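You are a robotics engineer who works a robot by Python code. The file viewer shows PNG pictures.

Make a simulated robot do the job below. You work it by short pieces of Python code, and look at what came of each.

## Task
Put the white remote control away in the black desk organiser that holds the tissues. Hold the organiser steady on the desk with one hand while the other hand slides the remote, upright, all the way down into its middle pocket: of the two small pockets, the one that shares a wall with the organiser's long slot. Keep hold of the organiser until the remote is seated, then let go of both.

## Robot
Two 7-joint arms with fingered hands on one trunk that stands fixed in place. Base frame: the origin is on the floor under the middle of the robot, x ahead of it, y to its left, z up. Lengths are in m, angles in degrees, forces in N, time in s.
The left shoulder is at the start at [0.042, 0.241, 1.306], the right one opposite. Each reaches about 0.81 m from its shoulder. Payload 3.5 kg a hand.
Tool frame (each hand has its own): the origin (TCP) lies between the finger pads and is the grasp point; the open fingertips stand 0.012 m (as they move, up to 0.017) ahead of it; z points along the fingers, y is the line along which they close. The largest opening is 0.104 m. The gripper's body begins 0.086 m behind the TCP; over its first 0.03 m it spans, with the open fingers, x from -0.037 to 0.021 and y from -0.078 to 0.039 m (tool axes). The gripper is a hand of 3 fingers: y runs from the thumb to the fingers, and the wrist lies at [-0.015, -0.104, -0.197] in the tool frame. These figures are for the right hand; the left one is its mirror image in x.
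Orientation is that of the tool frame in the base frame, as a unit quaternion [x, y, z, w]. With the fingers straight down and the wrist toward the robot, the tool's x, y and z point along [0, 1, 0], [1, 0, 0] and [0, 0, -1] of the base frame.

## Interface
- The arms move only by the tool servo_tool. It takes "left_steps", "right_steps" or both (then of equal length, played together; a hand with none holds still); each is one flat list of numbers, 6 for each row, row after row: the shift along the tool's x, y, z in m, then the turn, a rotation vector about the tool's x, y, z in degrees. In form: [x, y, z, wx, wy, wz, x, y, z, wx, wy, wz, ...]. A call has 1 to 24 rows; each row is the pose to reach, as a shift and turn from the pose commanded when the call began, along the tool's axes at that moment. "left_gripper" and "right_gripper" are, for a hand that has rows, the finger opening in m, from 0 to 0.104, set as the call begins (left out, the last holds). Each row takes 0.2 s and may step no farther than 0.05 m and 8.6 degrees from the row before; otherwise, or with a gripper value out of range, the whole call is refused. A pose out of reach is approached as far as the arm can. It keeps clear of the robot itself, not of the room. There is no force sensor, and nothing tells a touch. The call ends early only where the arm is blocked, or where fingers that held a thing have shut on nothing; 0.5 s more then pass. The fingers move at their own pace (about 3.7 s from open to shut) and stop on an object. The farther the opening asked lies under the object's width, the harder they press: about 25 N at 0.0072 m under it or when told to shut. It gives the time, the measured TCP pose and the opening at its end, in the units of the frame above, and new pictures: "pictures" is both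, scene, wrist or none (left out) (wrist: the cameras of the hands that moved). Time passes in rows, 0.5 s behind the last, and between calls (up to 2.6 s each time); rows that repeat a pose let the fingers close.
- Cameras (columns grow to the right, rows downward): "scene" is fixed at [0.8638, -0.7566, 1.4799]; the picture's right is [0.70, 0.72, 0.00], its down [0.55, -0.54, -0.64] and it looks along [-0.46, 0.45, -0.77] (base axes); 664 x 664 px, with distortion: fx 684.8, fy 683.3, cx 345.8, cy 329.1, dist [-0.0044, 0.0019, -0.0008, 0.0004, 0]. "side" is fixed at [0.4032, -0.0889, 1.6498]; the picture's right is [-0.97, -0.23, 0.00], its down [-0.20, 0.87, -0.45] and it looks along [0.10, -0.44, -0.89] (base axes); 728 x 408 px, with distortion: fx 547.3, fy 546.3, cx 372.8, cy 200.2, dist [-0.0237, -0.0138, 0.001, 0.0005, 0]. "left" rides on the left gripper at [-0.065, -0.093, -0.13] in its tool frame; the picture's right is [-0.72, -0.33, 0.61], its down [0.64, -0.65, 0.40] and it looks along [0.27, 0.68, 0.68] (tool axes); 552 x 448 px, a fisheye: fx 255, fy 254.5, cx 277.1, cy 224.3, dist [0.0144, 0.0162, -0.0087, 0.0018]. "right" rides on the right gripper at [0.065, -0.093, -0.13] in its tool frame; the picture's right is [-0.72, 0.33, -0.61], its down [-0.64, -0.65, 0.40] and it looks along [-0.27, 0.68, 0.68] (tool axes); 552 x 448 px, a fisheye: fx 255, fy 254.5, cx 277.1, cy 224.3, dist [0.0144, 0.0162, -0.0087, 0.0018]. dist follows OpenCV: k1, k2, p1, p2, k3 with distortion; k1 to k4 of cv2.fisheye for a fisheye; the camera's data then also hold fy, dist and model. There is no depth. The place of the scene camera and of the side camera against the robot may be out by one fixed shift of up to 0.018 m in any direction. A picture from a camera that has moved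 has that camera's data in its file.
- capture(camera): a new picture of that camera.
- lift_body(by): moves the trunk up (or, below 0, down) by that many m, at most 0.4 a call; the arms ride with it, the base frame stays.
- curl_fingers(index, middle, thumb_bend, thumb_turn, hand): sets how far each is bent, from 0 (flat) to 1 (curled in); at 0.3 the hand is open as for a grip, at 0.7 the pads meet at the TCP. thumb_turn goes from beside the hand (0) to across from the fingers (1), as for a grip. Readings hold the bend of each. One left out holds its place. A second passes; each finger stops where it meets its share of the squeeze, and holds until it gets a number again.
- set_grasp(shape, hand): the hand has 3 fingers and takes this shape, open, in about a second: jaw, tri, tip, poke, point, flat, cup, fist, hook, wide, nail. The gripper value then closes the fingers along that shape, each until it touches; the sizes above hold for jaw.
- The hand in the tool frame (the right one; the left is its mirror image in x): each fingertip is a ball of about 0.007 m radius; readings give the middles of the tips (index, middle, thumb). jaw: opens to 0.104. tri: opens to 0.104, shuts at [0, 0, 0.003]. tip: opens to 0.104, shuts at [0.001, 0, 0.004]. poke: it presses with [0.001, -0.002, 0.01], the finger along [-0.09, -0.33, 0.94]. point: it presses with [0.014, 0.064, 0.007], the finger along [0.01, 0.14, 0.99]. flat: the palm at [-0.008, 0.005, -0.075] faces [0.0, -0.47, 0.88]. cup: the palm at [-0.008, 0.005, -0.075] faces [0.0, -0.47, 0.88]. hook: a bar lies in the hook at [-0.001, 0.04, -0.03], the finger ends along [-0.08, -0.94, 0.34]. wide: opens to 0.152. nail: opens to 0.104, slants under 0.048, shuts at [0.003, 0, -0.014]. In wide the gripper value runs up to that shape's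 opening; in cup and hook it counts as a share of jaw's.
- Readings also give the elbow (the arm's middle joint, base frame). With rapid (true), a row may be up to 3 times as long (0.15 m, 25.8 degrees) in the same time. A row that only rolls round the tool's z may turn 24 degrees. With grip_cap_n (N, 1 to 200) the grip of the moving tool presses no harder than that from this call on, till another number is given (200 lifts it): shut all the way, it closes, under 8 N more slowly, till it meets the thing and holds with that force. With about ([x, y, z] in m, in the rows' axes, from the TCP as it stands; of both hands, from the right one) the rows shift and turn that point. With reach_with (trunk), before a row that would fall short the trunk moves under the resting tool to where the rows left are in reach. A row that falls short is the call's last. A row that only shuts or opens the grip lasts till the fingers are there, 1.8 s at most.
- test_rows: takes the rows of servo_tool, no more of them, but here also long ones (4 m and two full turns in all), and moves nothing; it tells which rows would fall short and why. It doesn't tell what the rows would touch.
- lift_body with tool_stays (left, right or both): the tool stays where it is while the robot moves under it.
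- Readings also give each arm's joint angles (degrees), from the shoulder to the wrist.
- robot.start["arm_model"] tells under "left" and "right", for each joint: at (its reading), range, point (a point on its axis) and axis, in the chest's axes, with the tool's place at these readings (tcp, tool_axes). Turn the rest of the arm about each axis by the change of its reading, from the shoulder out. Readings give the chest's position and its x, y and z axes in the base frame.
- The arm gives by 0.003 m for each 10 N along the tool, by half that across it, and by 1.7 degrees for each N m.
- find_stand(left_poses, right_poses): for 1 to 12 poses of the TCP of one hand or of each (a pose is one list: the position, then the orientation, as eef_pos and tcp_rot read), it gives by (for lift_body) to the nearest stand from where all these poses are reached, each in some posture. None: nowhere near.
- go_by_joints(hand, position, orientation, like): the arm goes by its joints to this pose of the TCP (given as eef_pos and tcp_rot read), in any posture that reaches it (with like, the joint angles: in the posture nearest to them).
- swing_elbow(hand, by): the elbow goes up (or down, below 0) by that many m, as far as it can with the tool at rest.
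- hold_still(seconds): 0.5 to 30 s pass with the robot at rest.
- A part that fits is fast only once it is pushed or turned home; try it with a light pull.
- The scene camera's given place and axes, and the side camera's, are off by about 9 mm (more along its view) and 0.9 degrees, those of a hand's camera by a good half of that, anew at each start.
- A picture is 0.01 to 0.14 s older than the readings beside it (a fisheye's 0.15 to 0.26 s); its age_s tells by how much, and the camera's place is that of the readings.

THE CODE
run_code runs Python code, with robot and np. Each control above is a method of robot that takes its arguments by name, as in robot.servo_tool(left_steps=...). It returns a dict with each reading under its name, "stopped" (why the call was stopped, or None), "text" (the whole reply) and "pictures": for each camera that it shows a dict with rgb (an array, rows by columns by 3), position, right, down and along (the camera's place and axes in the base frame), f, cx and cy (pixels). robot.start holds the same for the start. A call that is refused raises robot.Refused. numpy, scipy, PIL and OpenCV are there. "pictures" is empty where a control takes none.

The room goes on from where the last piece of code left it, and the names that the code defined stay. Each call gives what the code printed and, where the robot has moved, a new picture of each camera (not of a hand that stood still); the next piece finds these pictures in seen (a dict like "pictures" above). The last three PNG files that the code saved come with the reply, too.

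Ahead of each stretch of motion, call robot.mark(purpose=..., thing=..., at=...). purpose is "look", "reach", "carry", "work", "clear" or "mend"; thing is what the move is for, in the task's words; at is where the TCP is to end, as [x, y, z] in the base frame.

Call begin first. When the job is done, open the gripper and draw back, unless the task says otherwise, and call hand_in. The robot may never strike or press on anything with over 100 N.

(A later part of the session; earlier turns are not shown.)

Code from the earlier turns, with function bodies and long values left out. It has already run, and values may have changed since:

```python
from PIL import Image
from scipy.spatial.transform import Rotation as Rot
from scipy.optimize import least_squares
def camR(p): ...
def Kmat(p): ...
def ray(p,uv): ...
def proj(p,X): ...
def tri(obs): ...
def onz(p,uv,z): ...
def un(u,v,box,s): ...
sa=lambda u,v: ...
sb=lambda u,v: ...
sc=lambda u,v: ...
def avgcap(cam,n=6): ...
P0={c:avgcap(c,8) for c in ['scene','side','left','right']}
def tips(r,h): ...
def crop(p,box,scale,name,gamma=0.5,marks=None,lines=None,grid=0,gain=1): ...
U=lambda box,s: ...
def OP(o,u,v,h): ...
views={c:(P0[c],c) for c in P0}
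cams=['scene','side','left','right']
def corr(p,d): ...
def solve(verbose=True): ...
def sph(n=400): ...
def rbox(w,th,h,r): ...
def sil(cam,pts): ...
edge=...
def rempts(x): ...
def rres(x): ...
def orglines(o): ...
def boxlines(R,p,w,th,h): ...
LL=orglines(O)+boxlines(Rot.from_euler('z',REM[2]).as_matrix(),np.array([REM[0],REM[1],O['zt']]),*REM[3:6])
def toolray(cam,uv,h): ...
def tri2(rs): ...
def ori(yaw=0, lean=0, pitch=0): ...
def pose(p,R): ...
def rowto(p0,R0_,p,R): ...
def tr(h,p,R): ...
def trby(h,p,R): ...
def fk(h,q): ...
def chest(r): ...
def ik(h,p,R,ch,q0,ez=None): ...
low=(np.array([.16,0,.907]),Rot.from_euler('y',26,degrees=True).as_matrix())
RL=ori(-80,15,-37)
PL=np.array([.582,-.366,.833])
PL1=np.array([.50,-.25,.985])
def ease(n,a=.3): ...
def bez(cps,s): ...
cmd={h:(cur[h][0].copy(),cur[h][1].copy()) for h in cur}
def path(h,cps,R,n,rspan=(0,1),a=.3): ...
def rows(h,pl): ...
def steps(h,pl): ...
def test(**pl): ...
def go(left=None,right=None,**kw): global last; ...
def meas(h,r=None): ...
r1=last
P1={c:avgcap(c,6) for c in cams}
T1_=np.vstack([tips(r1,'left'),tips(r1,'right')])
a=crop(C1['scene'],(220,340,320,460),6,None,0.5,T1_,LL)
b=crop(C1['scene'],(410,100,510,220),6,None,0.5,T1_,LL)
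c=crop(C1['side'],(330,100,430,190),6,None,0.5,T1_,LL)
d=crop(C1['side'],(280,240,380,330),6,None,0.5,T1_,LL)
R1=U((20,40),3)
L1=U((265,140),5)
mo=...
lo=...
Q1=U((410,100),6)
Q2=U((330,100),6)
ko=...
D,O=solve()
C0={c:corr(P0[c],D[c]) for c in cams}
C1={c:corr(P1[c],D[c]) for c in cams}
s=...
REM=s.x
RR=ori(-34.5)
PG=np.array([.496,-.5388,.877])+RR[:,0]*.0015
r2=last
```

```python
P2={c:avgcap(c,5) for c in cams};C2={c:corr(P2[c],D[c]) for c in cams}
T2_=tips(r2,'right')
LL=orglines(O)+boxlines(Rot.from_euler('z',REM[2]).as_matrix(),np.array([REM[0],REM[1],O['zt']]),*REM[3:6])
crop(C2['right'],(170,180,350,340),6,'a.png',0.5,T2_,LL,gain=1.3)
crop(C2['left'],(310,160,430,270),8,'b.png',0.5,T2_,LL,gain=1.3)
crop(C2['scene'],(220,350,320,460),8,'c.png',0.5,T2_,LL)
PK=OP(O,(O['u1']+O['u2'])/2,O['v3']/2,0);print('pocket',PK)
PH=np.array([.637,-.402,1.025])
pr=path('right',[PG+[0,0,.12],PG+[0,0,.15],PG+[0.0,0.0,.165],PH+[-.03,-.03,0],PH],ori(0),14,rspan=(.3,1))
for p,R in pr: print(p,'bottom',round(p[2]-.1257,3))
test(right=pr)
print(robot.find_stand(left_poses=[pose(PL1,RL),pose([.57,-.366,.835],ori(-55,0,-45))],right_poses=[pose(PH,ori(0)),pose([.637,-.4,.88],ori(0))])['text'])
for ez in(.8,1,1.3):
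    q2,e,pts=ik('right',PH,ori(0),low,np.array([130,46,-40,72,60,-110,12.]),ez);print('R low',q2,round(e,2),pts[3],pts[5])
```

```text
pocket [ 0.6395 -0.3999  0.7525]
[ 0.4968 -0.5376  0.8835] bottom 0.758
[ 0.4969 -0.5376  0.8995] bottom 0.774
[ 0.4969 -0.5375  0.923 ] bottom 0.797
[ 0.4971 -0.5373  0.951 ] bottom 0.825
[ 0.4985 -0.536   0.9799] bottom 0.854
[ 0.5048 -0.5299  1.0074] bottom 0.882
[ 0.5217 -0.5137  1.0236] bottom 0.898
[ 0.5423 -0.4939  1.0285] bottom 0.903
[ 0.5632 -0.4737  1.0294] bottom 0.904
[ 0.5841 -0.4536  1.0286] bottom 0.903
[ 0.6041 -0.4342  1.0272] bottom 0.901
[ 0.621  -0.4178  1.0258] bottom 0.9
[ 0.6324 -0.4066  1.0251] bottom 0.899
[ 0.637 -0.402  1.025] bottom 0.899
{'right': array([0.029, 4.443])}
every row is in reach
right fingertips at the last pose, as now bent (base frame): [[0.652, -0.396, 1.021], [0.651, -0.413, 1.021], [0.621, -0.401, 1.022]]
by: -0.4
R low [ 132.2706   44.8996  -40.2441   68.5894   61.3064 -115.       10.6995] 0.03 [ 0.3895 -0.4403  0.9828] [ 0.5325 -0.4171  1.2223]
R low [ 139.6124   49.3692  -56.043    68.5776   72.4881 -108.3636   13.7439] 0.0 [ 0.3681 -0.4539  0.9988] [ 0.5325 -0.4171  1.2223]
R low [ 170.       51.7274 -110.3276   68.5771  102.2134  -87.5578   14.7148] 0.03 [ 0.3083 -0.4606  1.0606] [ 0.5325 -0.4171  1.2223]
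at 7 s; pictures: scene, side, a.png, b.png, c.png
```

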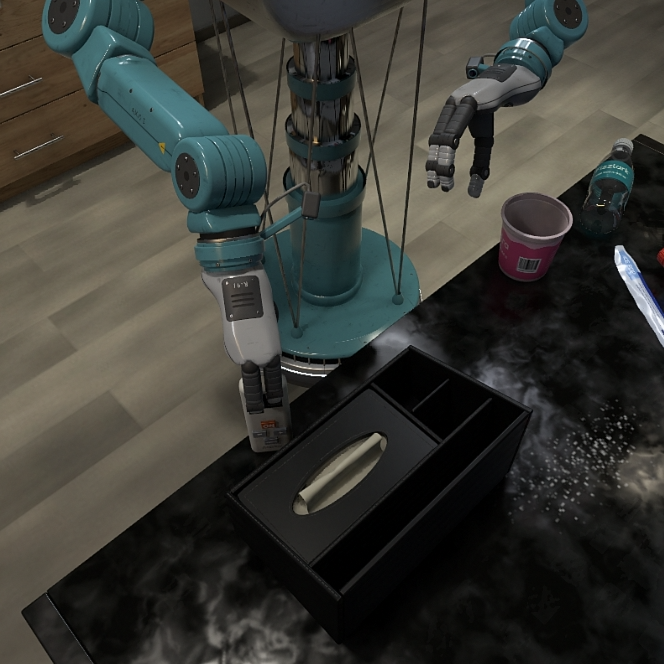

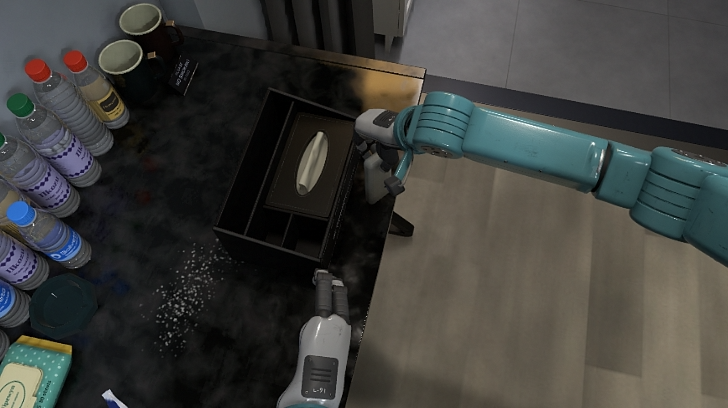

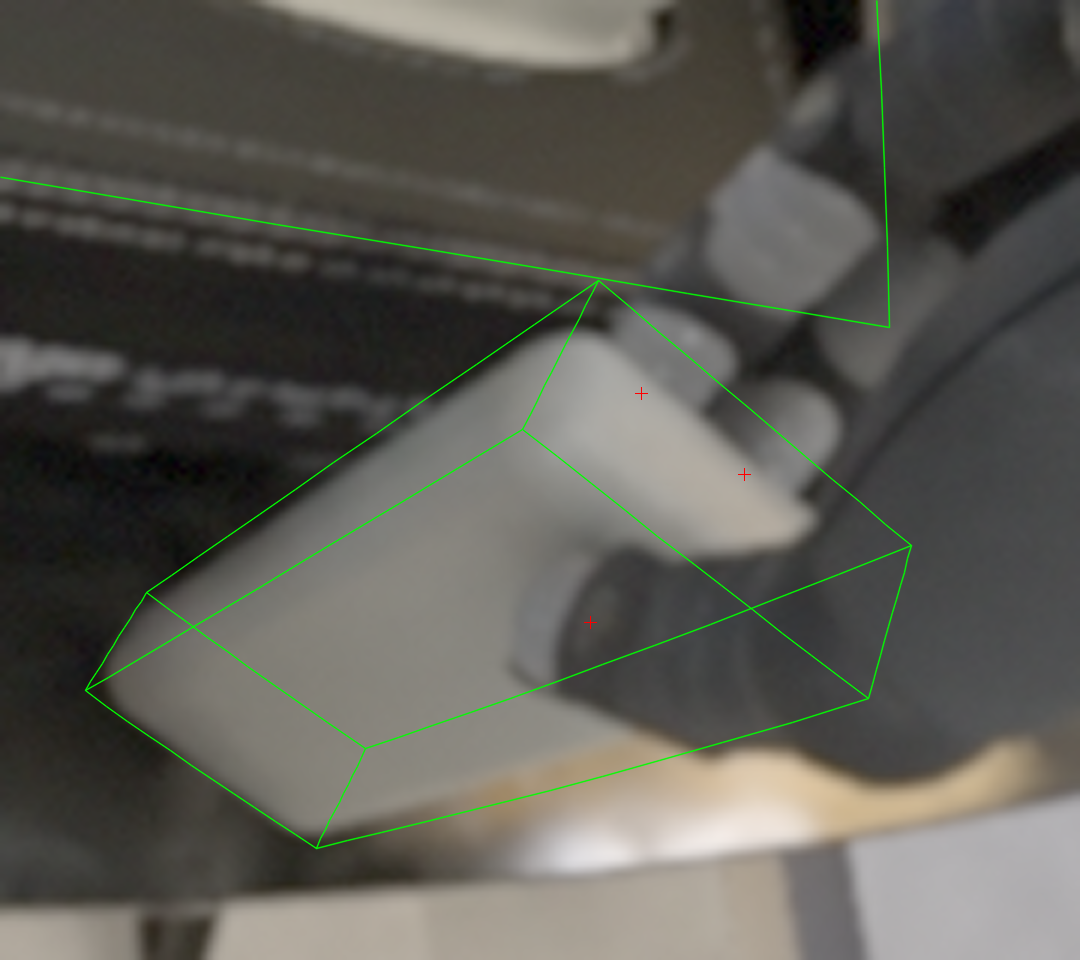

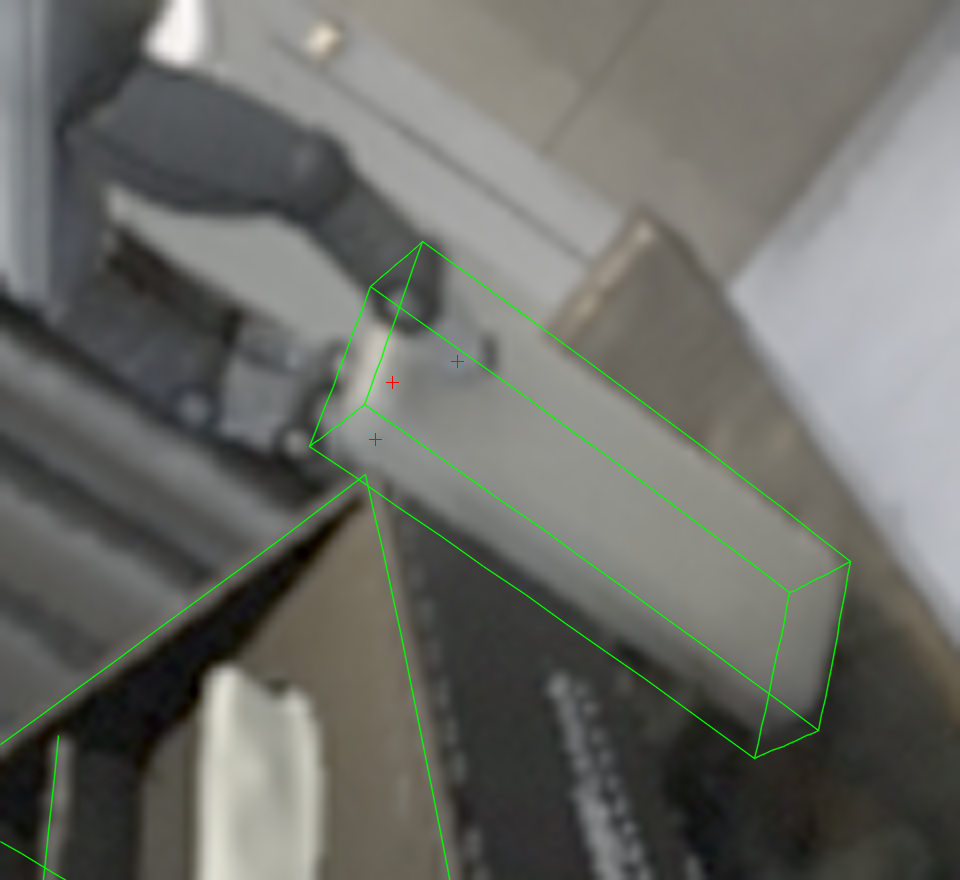

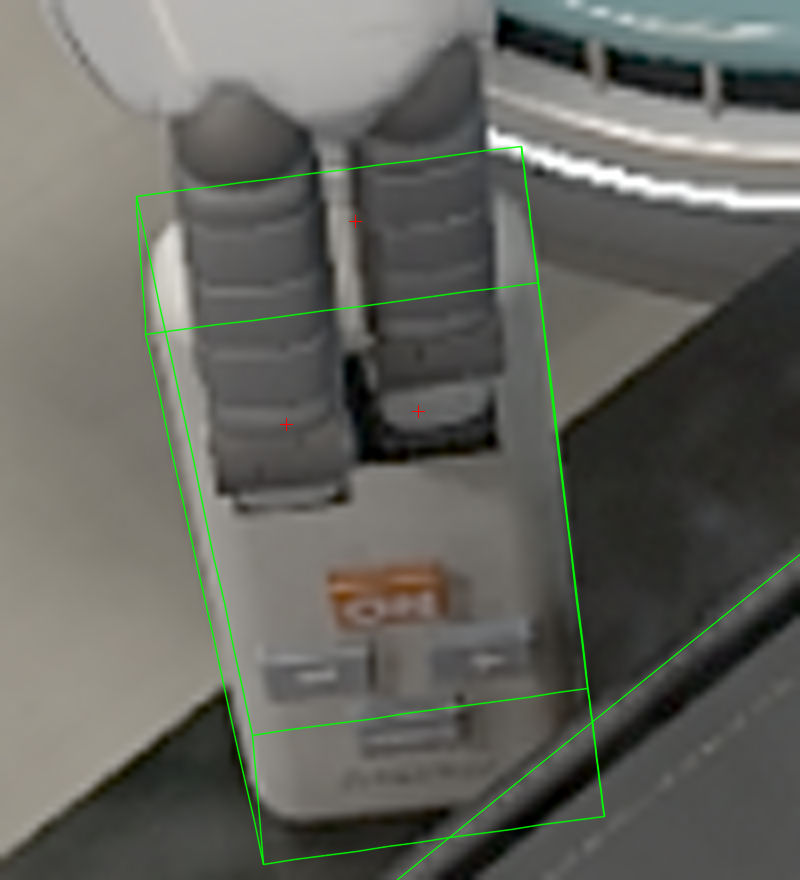

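```python
robot.mark(purpose='carry',thing='white remote control',at=[float(v) for v in PH])
go(right=pr)
r3=last
```

```text
time_s: 10.1
left_eef_pos: [0.4991, -0.2486, 0.9866]
left_tcp_rot: [0.939, 0.041, 0.152, 0.305]
left_finger_gap: 0.0712
left_shape: jaw
left_bend: [0.43, 0.43, 0.43, 0.99]
left_fingertips: [[-0.0063, 0.0418, 0.004], [0.0112, 0.0417, 0.0041], [0.0004, -0.0432, 0.003]]
left_joint angles: [73.0, -10.1, -108.0, 47.8, 25.8, 15.2, 37.8]
left_elbow: [0.3115, 0.1578, 1.1949]
right_eef_pos: [0.6368, -0.4036, 1.0245]
right_tcp_rot: [0.707, 0.707, 0.001, 0.002]
right_finger_gap: 0.0159
right_shape: jaw
right_bend: [0.64, 0.64, 0.65, 1.0]
right_fingertips: [[0.0063, 0.0158, 0.0044], [-0.0108, 0.0154, 0.0036], [0.0011, -0.0155, 0.0037]]
right_joint angles: [54.3, 33.7, -21.0, 61.9, 39.0, -69.1, 0.0]
right_elbow: [0.2575, -0.398, 1.1652]
right joints allow a turn about the tool's z of: [80.0, -30.0]
trunk travel left (down, up): [-0.401, 0.353]
chest position: [0.0221, 0.0005, 1.3081]
chest axes: [[0.9981, 0.0001, -0.0608], [0.0, 1.0, 0.0001], [0.0608, -0.0001, 0.9981]]
at 10 s; pictures: scene, right, side
```

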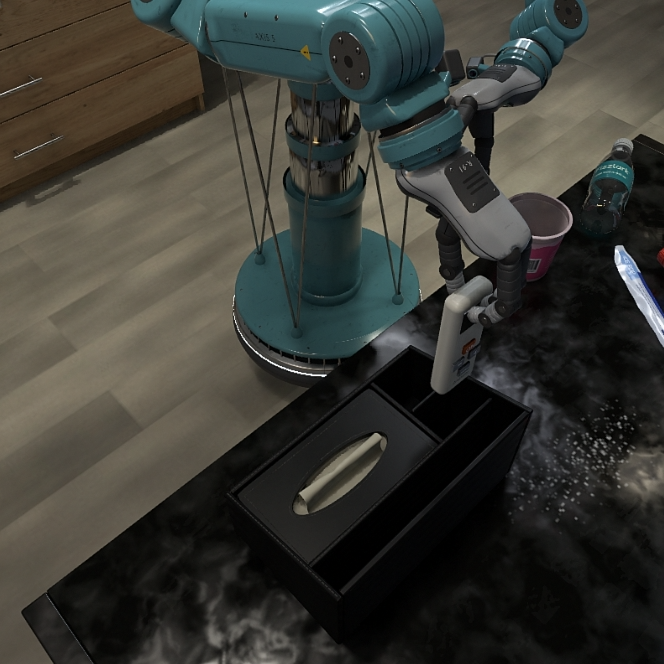

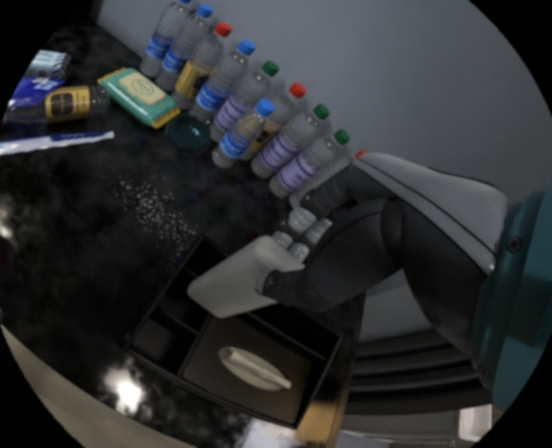

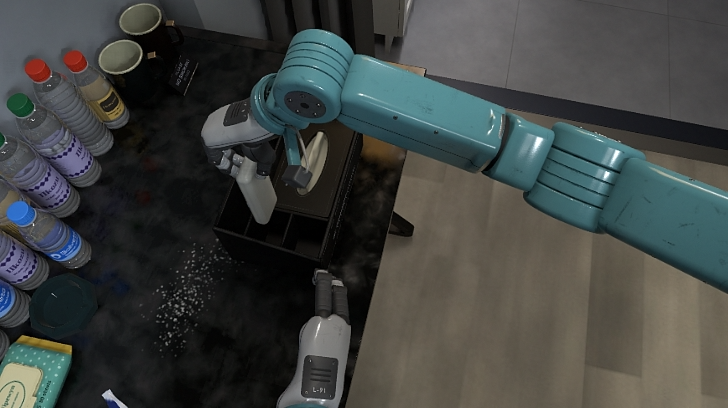

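```python
P3={c:avgcap(c,5) for c in cams};C3={c:corr(P3[c],D[c]) for c in cams}
robot.mark(purpose='reach',thing='black desk organiser',at=[float(v) for v in PL])
last=robot.lift_body(by=-0.4,tool_stays='both');print(last['stopped']);print(last['text']);r4=last
```

```text
None
time_s: 16.5
left_eef_pos: [0.4993, -0.2482, 0.9856]
left_tcp_rot: [0.939, 0.041, 0.152, 0.305]
left_finger_gap: 0.0712
left_shape: jaw
left_bend: [0.43, 0.43, 0.43, 0.99]
left_fingertips: [[-0.0063, 0.0418, 0.004], [0.0112, 0.0417, 0.0041], [0.0004, -0.0432, 0.003]]
left_joint angles: [168.7, 0.7, -107.0, 94.8, 70.9, -3.7, 55.4]
left_elbow: [0.3825, 0.2157, 1.127]
right_eef_pos: [0.6362, -0.4031, 1.0248]
right_tcp_rot: [0.708, 0.706, 0.001, 0.002]
right_finger_gap: 0.0162
right_shape: jaw
right_bend: [0.65, 0.65, 0.64, 1.0]
right_fingertips: [[0.0065, 0.0155, 0.0031], [-0.0123, 0.0143, 0.0034], [-0.0002, -0.0171, 0.0033]]
right_joint angles: [134.8, 47.0, -41.6, 71.5, 64.0, -115.3, 12.5]
right_elbow: [0.3923, -0.4457, 0.9801]
trunk travel left (down, up): [-0.001, 0.753]
chest position: [0.1704, 0.001, 0.9079]
chest axes: [[0.8815, 0.0001, -0.4722], [0.0, 1.0, 0.0002], [0.4722, -0.0001, 0.8815]]
at 17 s; pictures: scene, side
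```

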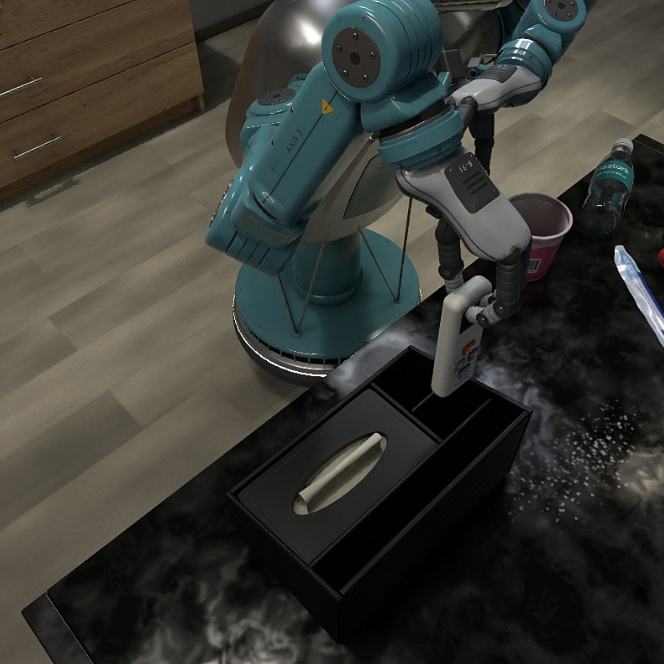

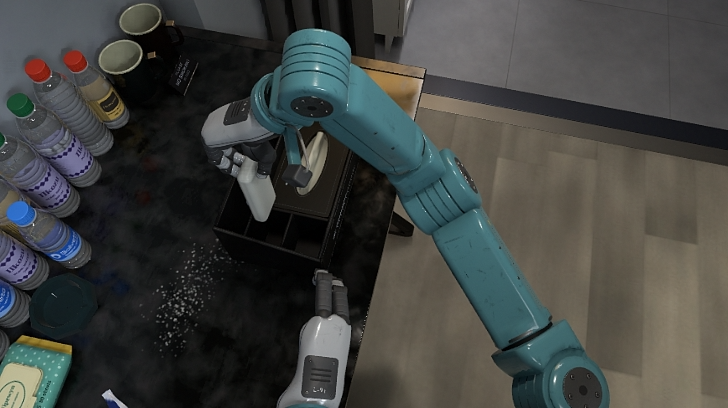

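```python
P4={c:avgcap(c,5) for c in cams};C4={c:corr(P4[c],D[c]) for c in cams}
p2,R2=meas('right',r2)
inR=R2.T@Rot.from_euler('z',REM[2]).as_matrix();inp=R2.T@(np.array([REM[0],REM[1],O['zt']])-p2)
def remlines(r):
    p,R=meas('right',r);return boxlines(R@inR,p+R@inp,*REM[3:6])
for nm,c,box,s_ in [('a.png','right',(170,190,330,350),4),('b.png','scene',(410,250,530,410),5),('c.png','side',(195,120,305,260),5)]:
    ims=[crop(C[c],box,s_,None,.55,tips(r,'right'),remlines(r),gain=1.2) for C,r in((C3,r3),(C4,r4))]
    Image.fromarray(np.hstack(ims)).save(nm)
```

```text
at 17 s; pictures: a.png, b.png, c.png
```

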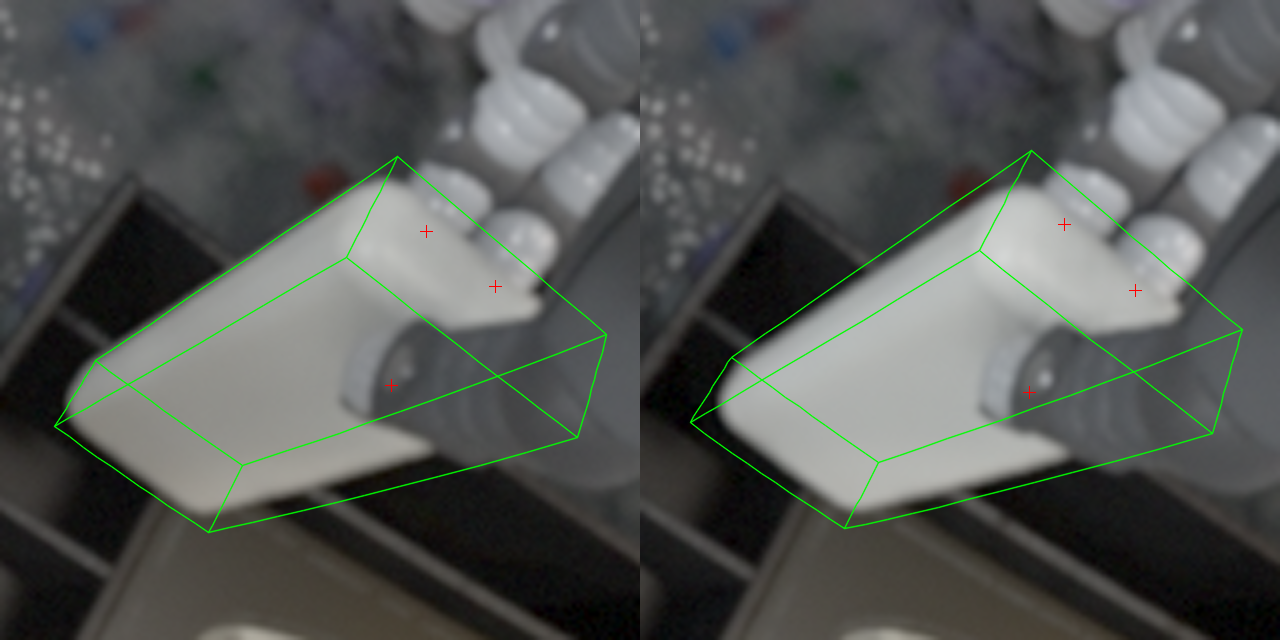

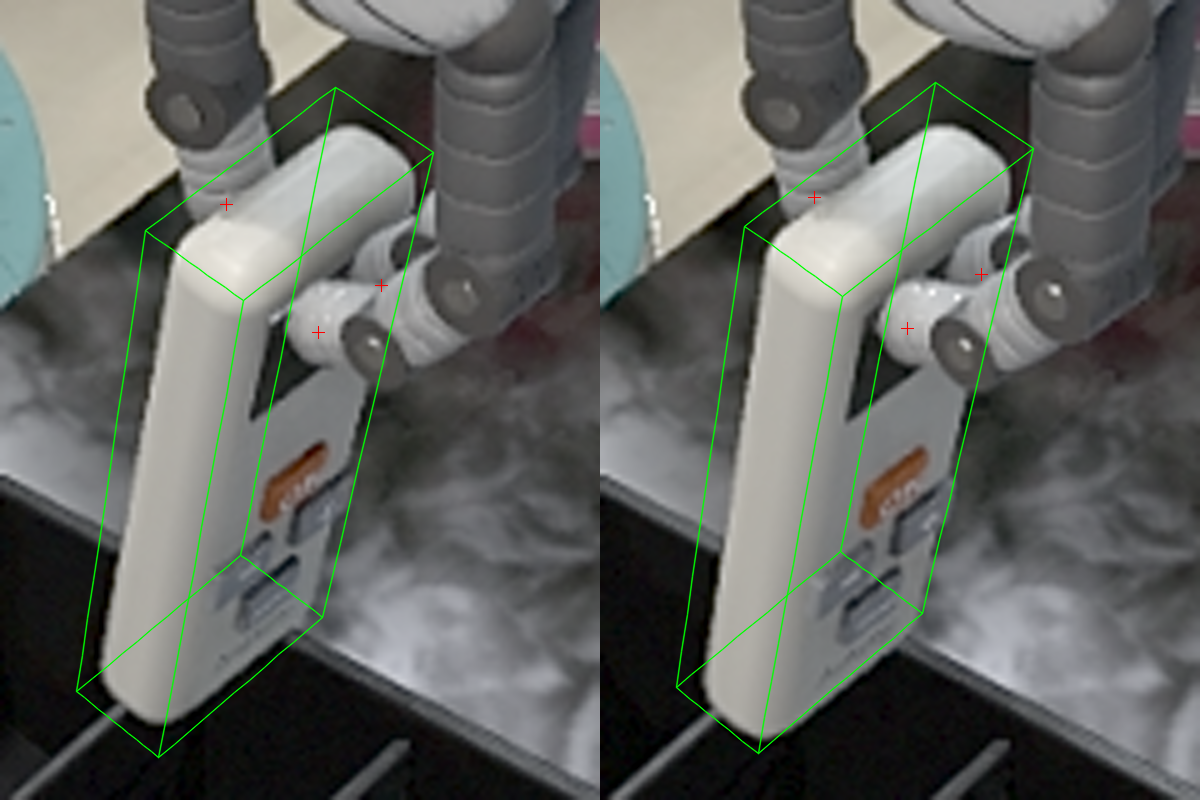

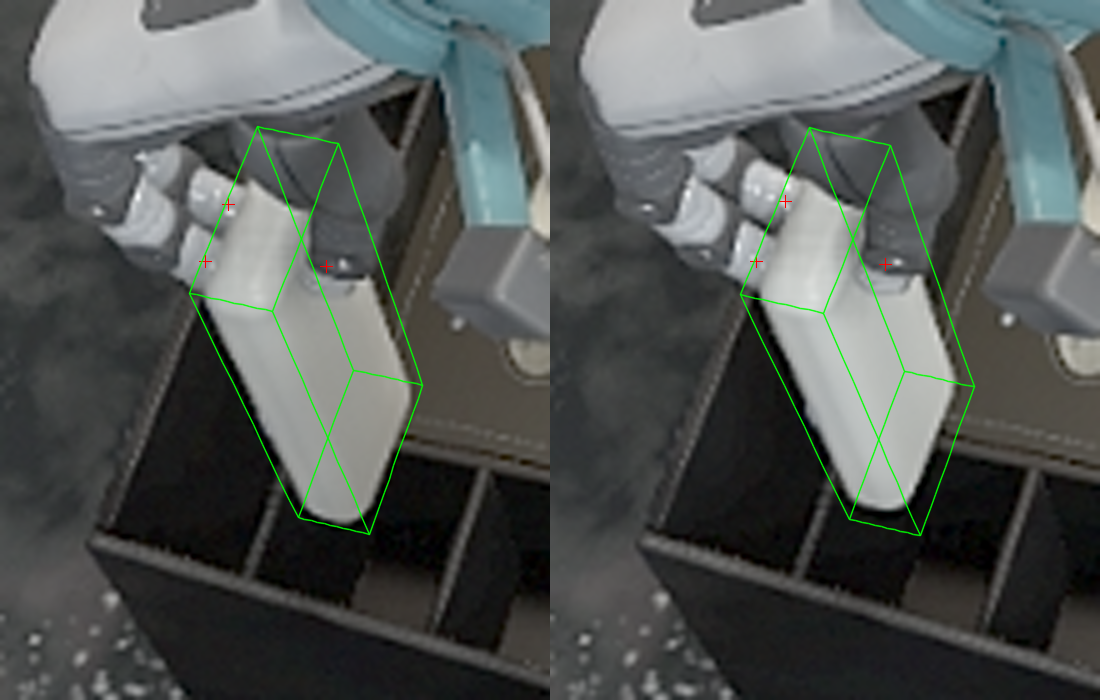

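```python
low=chest(r4)
ql=np.array(r4['left_joint angles']);qr=np.array(r4['right_joint angles'])
def caps(h,p,R,yt):
    # rough capsules of the hand for tips at +-yt
    f=(0.059-yt)/0.052
    mP=[-.011,.065-.02*f,-.0435+.009*f];mD=[-.011,yt+.006+.01*f,-.012+.008*f];iP=[.01,.045-.004*f,-.038];iD=[.009,yt-.005+.018*f,-.014+.006*f]
    tI=[.002,-yt+.008-.018*f,-.019];tM=[0,-.04+.002*f,-.055]
    L=[([-.01,.034,-.083],mP,.011),(mP,mD,.01),(mD,[-.011,yt,.004],.008),([.014,.032,-.083],iP,.011),(iP,iD,.01),(iD,[.006,yt,.004],.008),
       (tI,[0,-yt,.003],.009),(tM,tI,.012),([0,-.035,-.105],tM,.02),([.0,.025,-.088],[-.013,-.054,-.145],.027),([-.013,-.06,-.15],[-.015,-.104,-.197],.042),([.07,-.104,-.146],[.066,-.095,-.135],.02)]
    m=np.array([-1 if h=='left' else 1,1,1])
    return [(np.linspace(p+R@(m*a),p+R@(m*b),8),r) for a,b,r in L]
def clear(A,B): return min((np.linalg.norm(a[:,None]-b[None],axis=2).min()-ra-rb,i,j) for i,(a,ra) in enumerate(A) for j,(b,rb) in enumerate(B))
for yaw,ln,pit in [(-80,15,-37),(-80,15,-34),(-80,15,-32),(-80,10,-34),(-82,20,-34),(-85,20,-35),(-78,15,-33)]:
    R=ori(yaw,ln,pit);p=np.array([.580,-.366,.832])
    out=[]
    for ez in(.7,1.2):
        q2,e,pts=ik('left',p,R,low,np.array([120,-22,-90,53,92,-16,-13.]),ez);out.append((round(e,2),pts[3].round(3)))
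    print(yaw,ln,pit,out,'wrist',pts[5].round(3),'y',R[:,1].round(2),'x',R[:,0].round(2),'clear',clear(caps('left',p,R,.012),caps('right',np.array([.638,-.4,.882]),ori(),.016)),clear(caps('left',p,R,.012),caps('right',np.array([.638,-.4,.882]),ori(),.026)))
for h in cmd: print(h,cmd[h][0],meas(h)[0],np.degrees(Rot.from_matrix(cmd[h][1].T@meas(h)[1]).as_rotvec()))
```

```text
-80 15 -37 [(np.float64(0.17), array([0.455, 0.098, 0.895])), (np.float64(0.2), array([0.45 , 0.098, 0.946]))] wrist [ 0.535 -0.168  0.927] y [-0.01 -0.81  0.58] x [0.95 0.17 0.26] clear (np.float64(0.018022985929359595), 0, 7) (np.float64(0.01238931897896614), 0, 7)
-80 15 -34 [(np.float64(3.01), array([0.453, 0.097, 0.925])), (np.float64(3.01), array([0.453, 0.097, 0.929]))] wrist [ 0.532 -0.171  0.936] y [ 0.   -0.84  0.54] x [0.95 0.17 0.26] clear (np.float64(0.016650957712030207), 0, 7) (np.float64(0.010923851881757825), 0, 7)
-80 15 -32 [(np.float64(6.09), array([0.453, 0.097, 0.93 ])), (np.float64(6.09), array([0.452, 0.097, 0.932]))] wrist [ 0.53  -0.171  0.94 ] y [ 0.01 -0.86  0.51] x [0.95 0.17 0.26] clear (np.float64(0.015860839561873404), 0, 7) (np.float64(0.010098461252549429), 0, 7)
-80 10 -34 [(np.float64(4.0), array([0.453, 0.097, 0.925])), (np.float64(4.0), array([0.453, 0.097, 0.928]))] wrist [ 0.54  -0.168  0.936] y [ 0.05 -0.83  0.55] x [0.97 0.17 0.17] clear (np.float64(0.0126366537313711), 0, 7) (np.float64(0.007202887639300142), 0, 7)
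-82 20 -34 [(np.float64(2.24), array([0.453, 0.097, 0.924])), (np.float64(2.25), array([0.453, 0.097, 0.929]))] wrist [ 0.53  -0.172  0.935] y [-0.07 -0.85  0.53] x [0.93 0.13 0.34] clear (np.float64(0.021554652531488885), 0, 7) (np.float64(0.015734052036412968), 0, 7)
-85 20 -35 [(np.float64(1.57), array([0.453, 0.097, 0.92 ])), (np.float64(1.58), array([0.453, 0.097, 0.927]))] wrist [ 0.541 -0.168  0.932] y [-0.12 -0.83  0.54] x [0.94 0.08 0.34] clear (np.float64(0.02288281509505628), 0, 7) (np.float64(0.017150875383841843), 0, 7)
-78 15 -33 [(np.float64(4.47), array([0.453, 0.097, 0.928])), (np.float64(4.47), array([0.452, 0.097, 0.931]))] wrist [ 0.525 -0.173  0.938] y [ 0.04 -0.85  0.53] x [0.94 0.2  0.26] clear (np.float64(0.01560595930620283), 0, 7) (np.float64(0.009889312056039282), 0, 7)
left [ 0.5   -0.25   0.985] [ 0.4993 -0.2482  0.9856] [-0.3017  0.1582 -0.0369]
right [ 0.637 -0.402  1.025] [ 0.6362 -0.4031  1.0248] [-0.2431 -0.081   0.1621]
at 17 s; pictures: none, as the robot has not moved
```

```python
RL=ori(-82,18,-38);PL=np.array([.580,-.3645,.833]);PLa=PL-RL[:,2]*.04
pl=path('left',[PL-RL[:,2]*.10,PLa],RL,7)
full=pl+[(PLa+(PL-PLa)*s,RL) for s in ease(4)]
test(left=full)
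ins=[(PH+(np.array([.638,-.4,.881])-PH)*s,ori()) for s in ease(8)]
tx=robot.test_rows(left_steps=rows('left',full+[full[-1]]*8),right_steps=rows('right',[cmd['right']]*11+ins))['text'];print(tx)
if tx.startswith('every'):
    robot.mark(purpose='reach',thing='black desk organiser',at=[float(v) for v in PL])
    go(left=pl,left_gripper=.06);r5=last
```

```text
{'left': array([0.03 , 0.701])}
every row is in reach
left fingertips at the last pose, as now bent (base frame): [[0.572, -0.4, 0.854], [0.588, -0.398, 0.859], [0.584, -0.33, 0.806]]
every row is in reach
left fingertips at the last pose, as now bent (base frame): [[0.572, -0.4, 0.854], [0.588, -0.398, 0.859], [0.584, -0.33, 0.806]]
right fingertips at the last pose, as now bent (base frame): [[0.653, -0.395, 0.878], [0.652, -0.413, 0.878], [0.622, -0.401, 0.878]]
time_s: 18.4
left_eef_pos: [0.5662, -0.3398, 0.8639]
left_tcp_rot: [0.935, 0.016, 0.169, 0.312]
left_finger_gap: 0.0601
left_shape: jaw
left_bend: [0.47, 0.47, 0.47, 1.0]
left_fingertips: [[-0.006, 0.0372, 0.0038], [0.0113, 0.0367, 0.004], [-0.0006, -0.0366, 0.0041]]
left_joint angles: [132.8, -15.5, -96.5, 68.6, 79.1, -11.1, 10.5]
left_elbow: [0.4638, 0.1306, 0.9656]
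right_eef_pos: [0.6357, -0.4029, 1.0247]
right_tcp_rot: [0.708, 0.706, 0.001, 0.002]
right_finger_gap: 0.0162
right_shape: jaw
right_bend: [0.65, 0.65, 0.64, 1.0]
right_fingertips: [[0.0045, 0.0154, 0.003], [-0.0123, 0.0143, 0.0034], [-0.0002, -0.0171, 0.0033]]
right_joint angles: [134.7, 47.1, -41.6, 71.6, 64.0, -115.2, 12.5]
right_elbow: [0.3927, -0.4477, 0.9819]
left joints allow a turn about the tool's z of: [0.0, 0.0]
trunk travel left (down, up): [-0.001, 0.753]
chest position: [0.1699, 0.0011, 0.9078]
chest axes: [[0.8817, 0.0, -0.4718], [0.0, 1.0, 0.0], [0.4718, 0.0, 0.8817]]
at 18 s; pictures: scene, left, side
```

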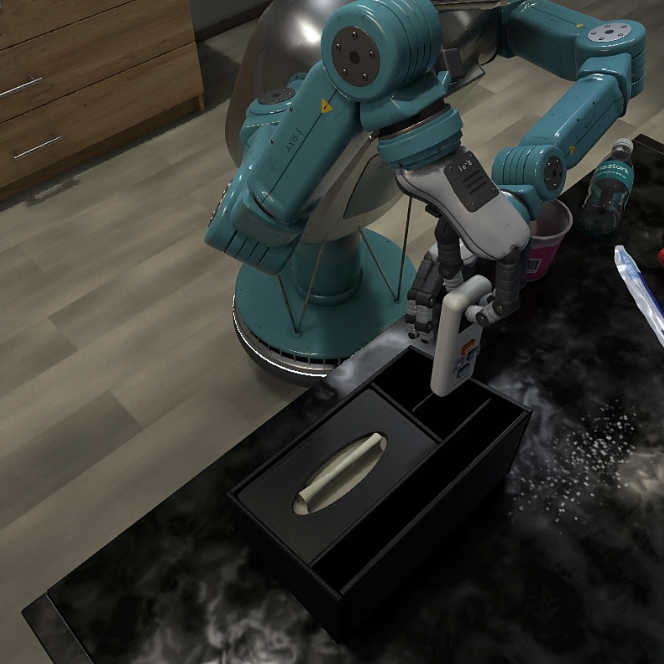

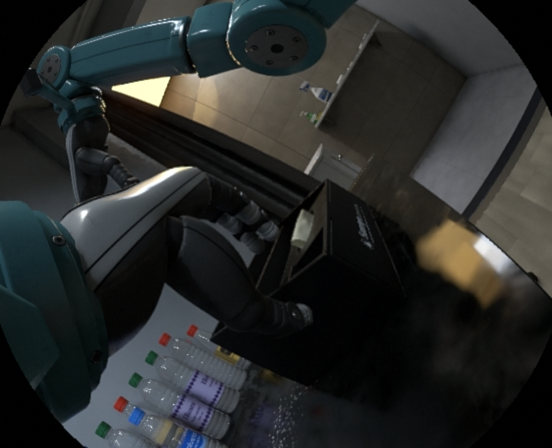

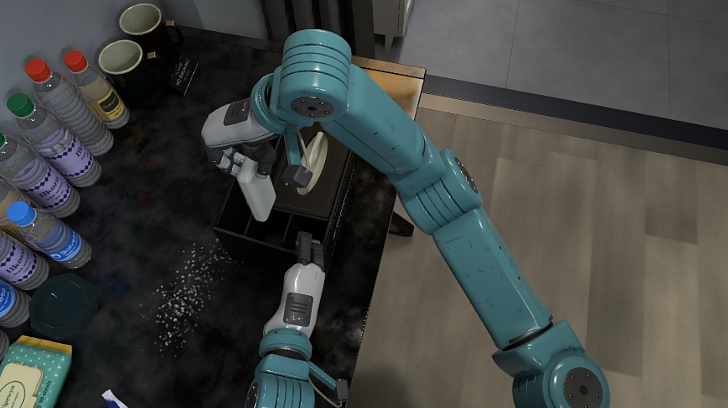

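```python
P5={c:avgcap(c,5) for c in cams};C5={c:corr(P5[c],D[c]) for c in cams}
T5=tips(r5,'left')
crop(C5['left'],(195,165,425,400),5,'a.png',0.45,T5,orglines(O),gain=1.5)
crop(C5['side'],(240,190,360,310),8,'b.png',0.45,T5,orglines(O),gain=1.5)
crop(C5['right'],(0,150,350,448),3,'c.png',0.45,T5,orglines(O),gain=1.5)
print(T5)
```

```text
[[ 0.559  -0.3727  0.8811]
 [ 0.5754 -0.3701  0.886 ]
 [ 0.5697 -0.3128  0.8391]]
at 18 s; pictures: a.png, b.png, c.png
```

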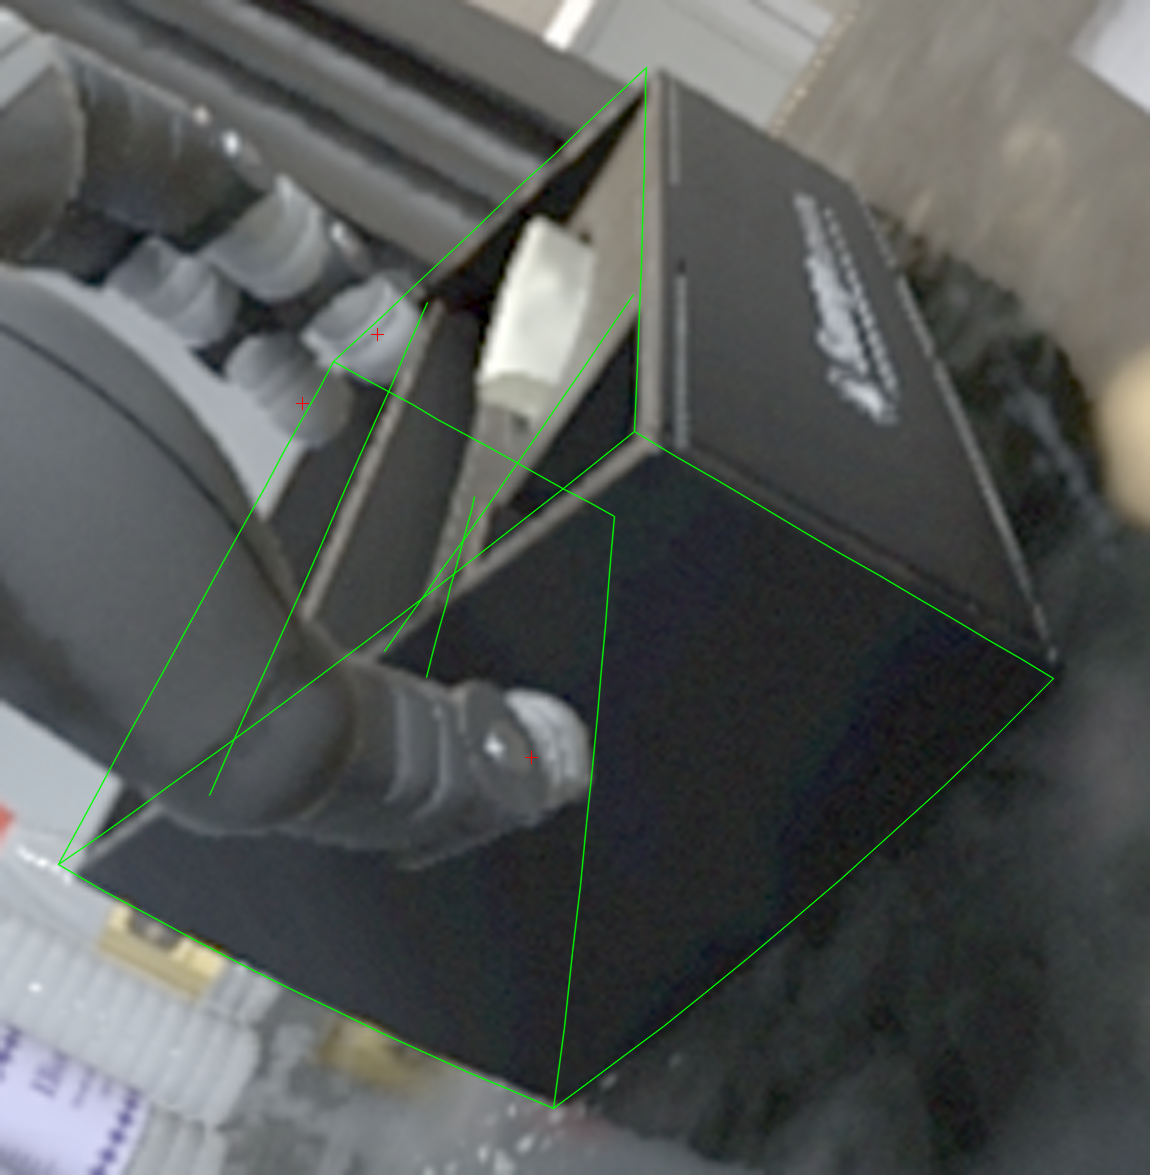

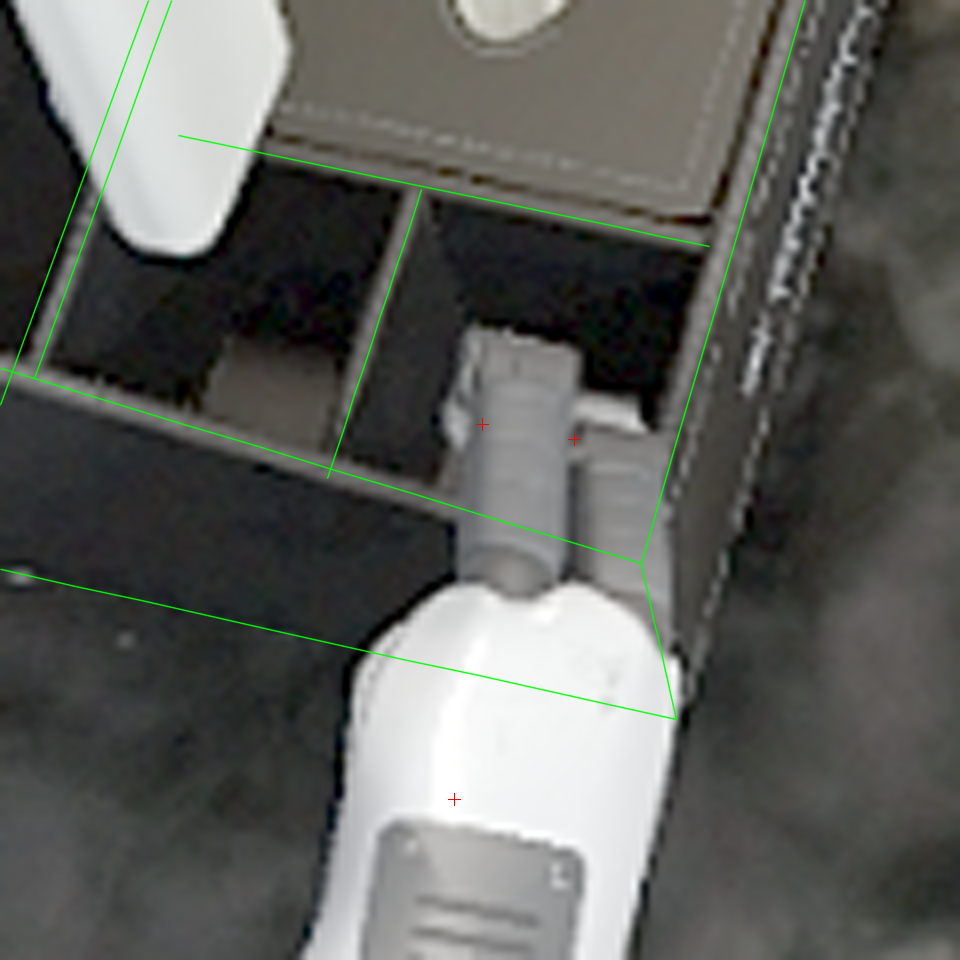

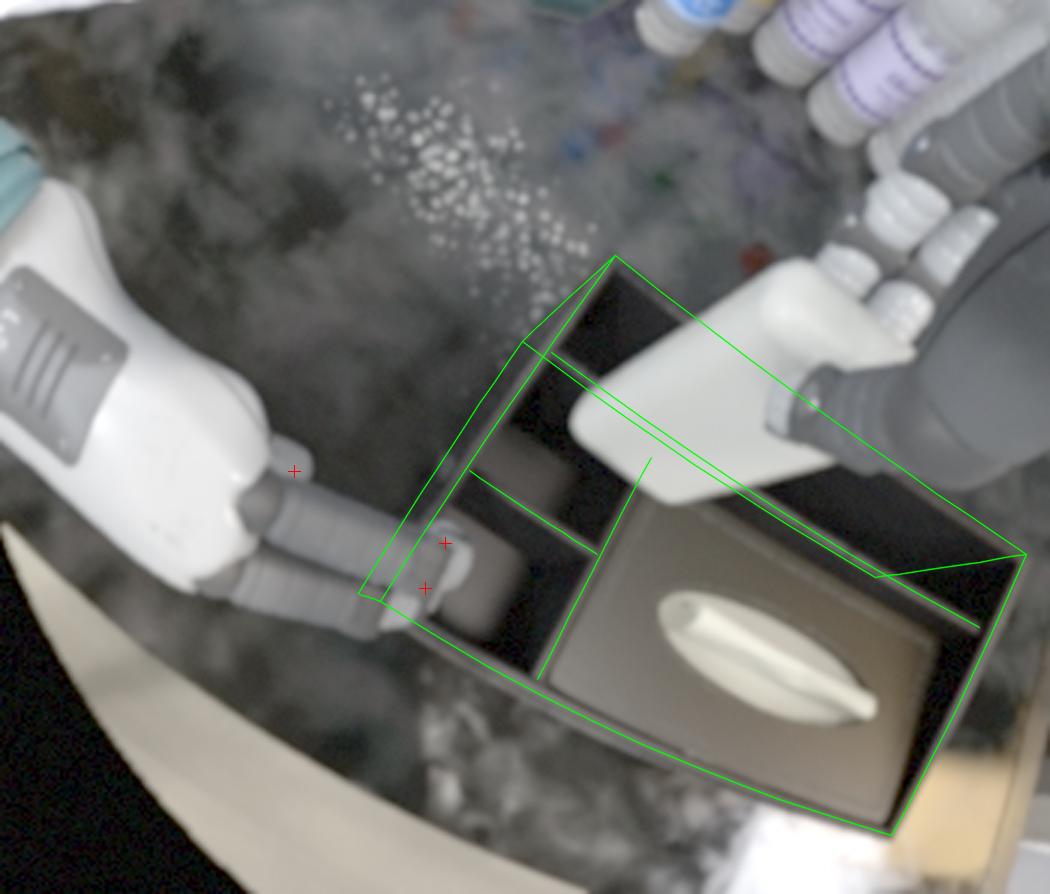

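```python
PL=np.array([.5795,-.3640,.8315])
pl=path('left',[PL],RL,4)
robot.mark(purpose='reach',thing='black desk organiser',at=[float(v) for v in PL])
go(left=pl,left_gripper=.04)
if last['stopped'] is None and np.linalg.norm(meas('left')[0]-PL)<.004:
    robot.mark(purpose='work',thing='black desk organiser (hold it steady)',at=[float(v) for v in PL])
    go(left=[cmd['left']],left_gripper=0.0,grip_cap_n=10)
r6=last;print(tips(r6,'left'))
```

```text
time_s: 19.8
left_eef_pos: [0.5801, -0.3636, 0.8333]
left_tcp_rot: [0.935, 0.014, 0.172, 0.31]
left_finger_gap: 0.0395
left_shape: jaw
left_bend: [0.55, 0.55, 0.55, 1.0]
left_fingertips: [[-0.0055, 0.026, 0.0037], [0.0111, 0.0269, 0.0039], [0.0001, -0.0272, 0.0034]]
left_joint angles: [123.0, -21.2, -91.0, 58.1, 87.1, -14.5, -10.3]
left_elbow: [0.4585, 0.106, 0.92]
right_eef_pos: [0.6357, -0.4029, 1.0249]
right_tcp_rot: [0.708, 0.706, 0.001, 0.002]
right_finger_gap: 0.0166
right_shape: jaw
right_bend: [0.65, 0.65, 0.64, 1.0]
right_fingertips: [[0.0045, 0.0154, 0.003], [-0.0113, 0.0141, 0.0024], [-0.0002, -0.0171, 0.0033]]
right_joint angles: [134.7, 47.1, -41.6, 71.6, 64.0, -115.2, 12.5]
right_elbow: [0.3925, -0.4471, 0.9779]
left joints allow a turn about the tool's z of: [0.0, 0.0]
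trunk travel left (down, up): [-0.001, 0.753]
chest position: [0.1702, -0.0016, 0.9073]
chest axes: [[0.882, 0.0, -0.4713], [0.0, 1.0, 0.0001], [0.4713, -0.0001, 0.882]]
time_s: 21.6
left_eef_pos: [0.579, -0.3643, 0.8314]
left_tcp_rot: [0.936, 0.014, 0.172, 0.308]
left_finger_gap: 0.0082
left_shape: jaw
left_bend: [0.69, 0.67, 0.67, 1.0]
left_fingertips: [[-0.0052, 0.0094, 0.0044], [0.0111, 0.0122, 0.0041], [0.0005, -0.0114, 0.0018]]
left_joint angles: [123.1, -21.3, -91.0, 58.0, 87.1, -14.7, -10.3]
left_elbow: [0.4587, 0.1049, 0.9206]
right_eef_pos: [0.6357, -0.403, 1.0248]
right_tcp_rot: [0.708, 0.706, 0.001, 0.002]
right_finger_gap: 0.0166
right_shape: jaw
right_bend: [0.65, 0.65, 0.64, 1.0]
right_fingertips: [[0.0045, 0.0154, 0.003], [-0.0113, 0.0141, 0.0024], [-0.0002, -0.0171, 0.0033]]
right_joint angles: [134.7, 47.1, -41.6, 71.6, 64.0, -115.2, 12.5]
right_elbow: [0.3925, -0.4471, 0.9779]
left joints allow a turn about the tool's z of: [0.0, 0.0]
trunk travel left (down, up): [-0.001, 0.753]
chest position: [0.1702, -0.0016, 0.9073]
chest axes: [[0.882, 0.0001, -0.4713], [0.0, 1.0, 0.0002], [0.4713, -0.0001, 0.882]]
[[ 0.5748 -0.3751  0.8319]
 [ 0.5898 -0.3751  0.8389]
 [ 0.581  -0.356   0.8236]]
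at 22 s; pictures: scene, left, side
```

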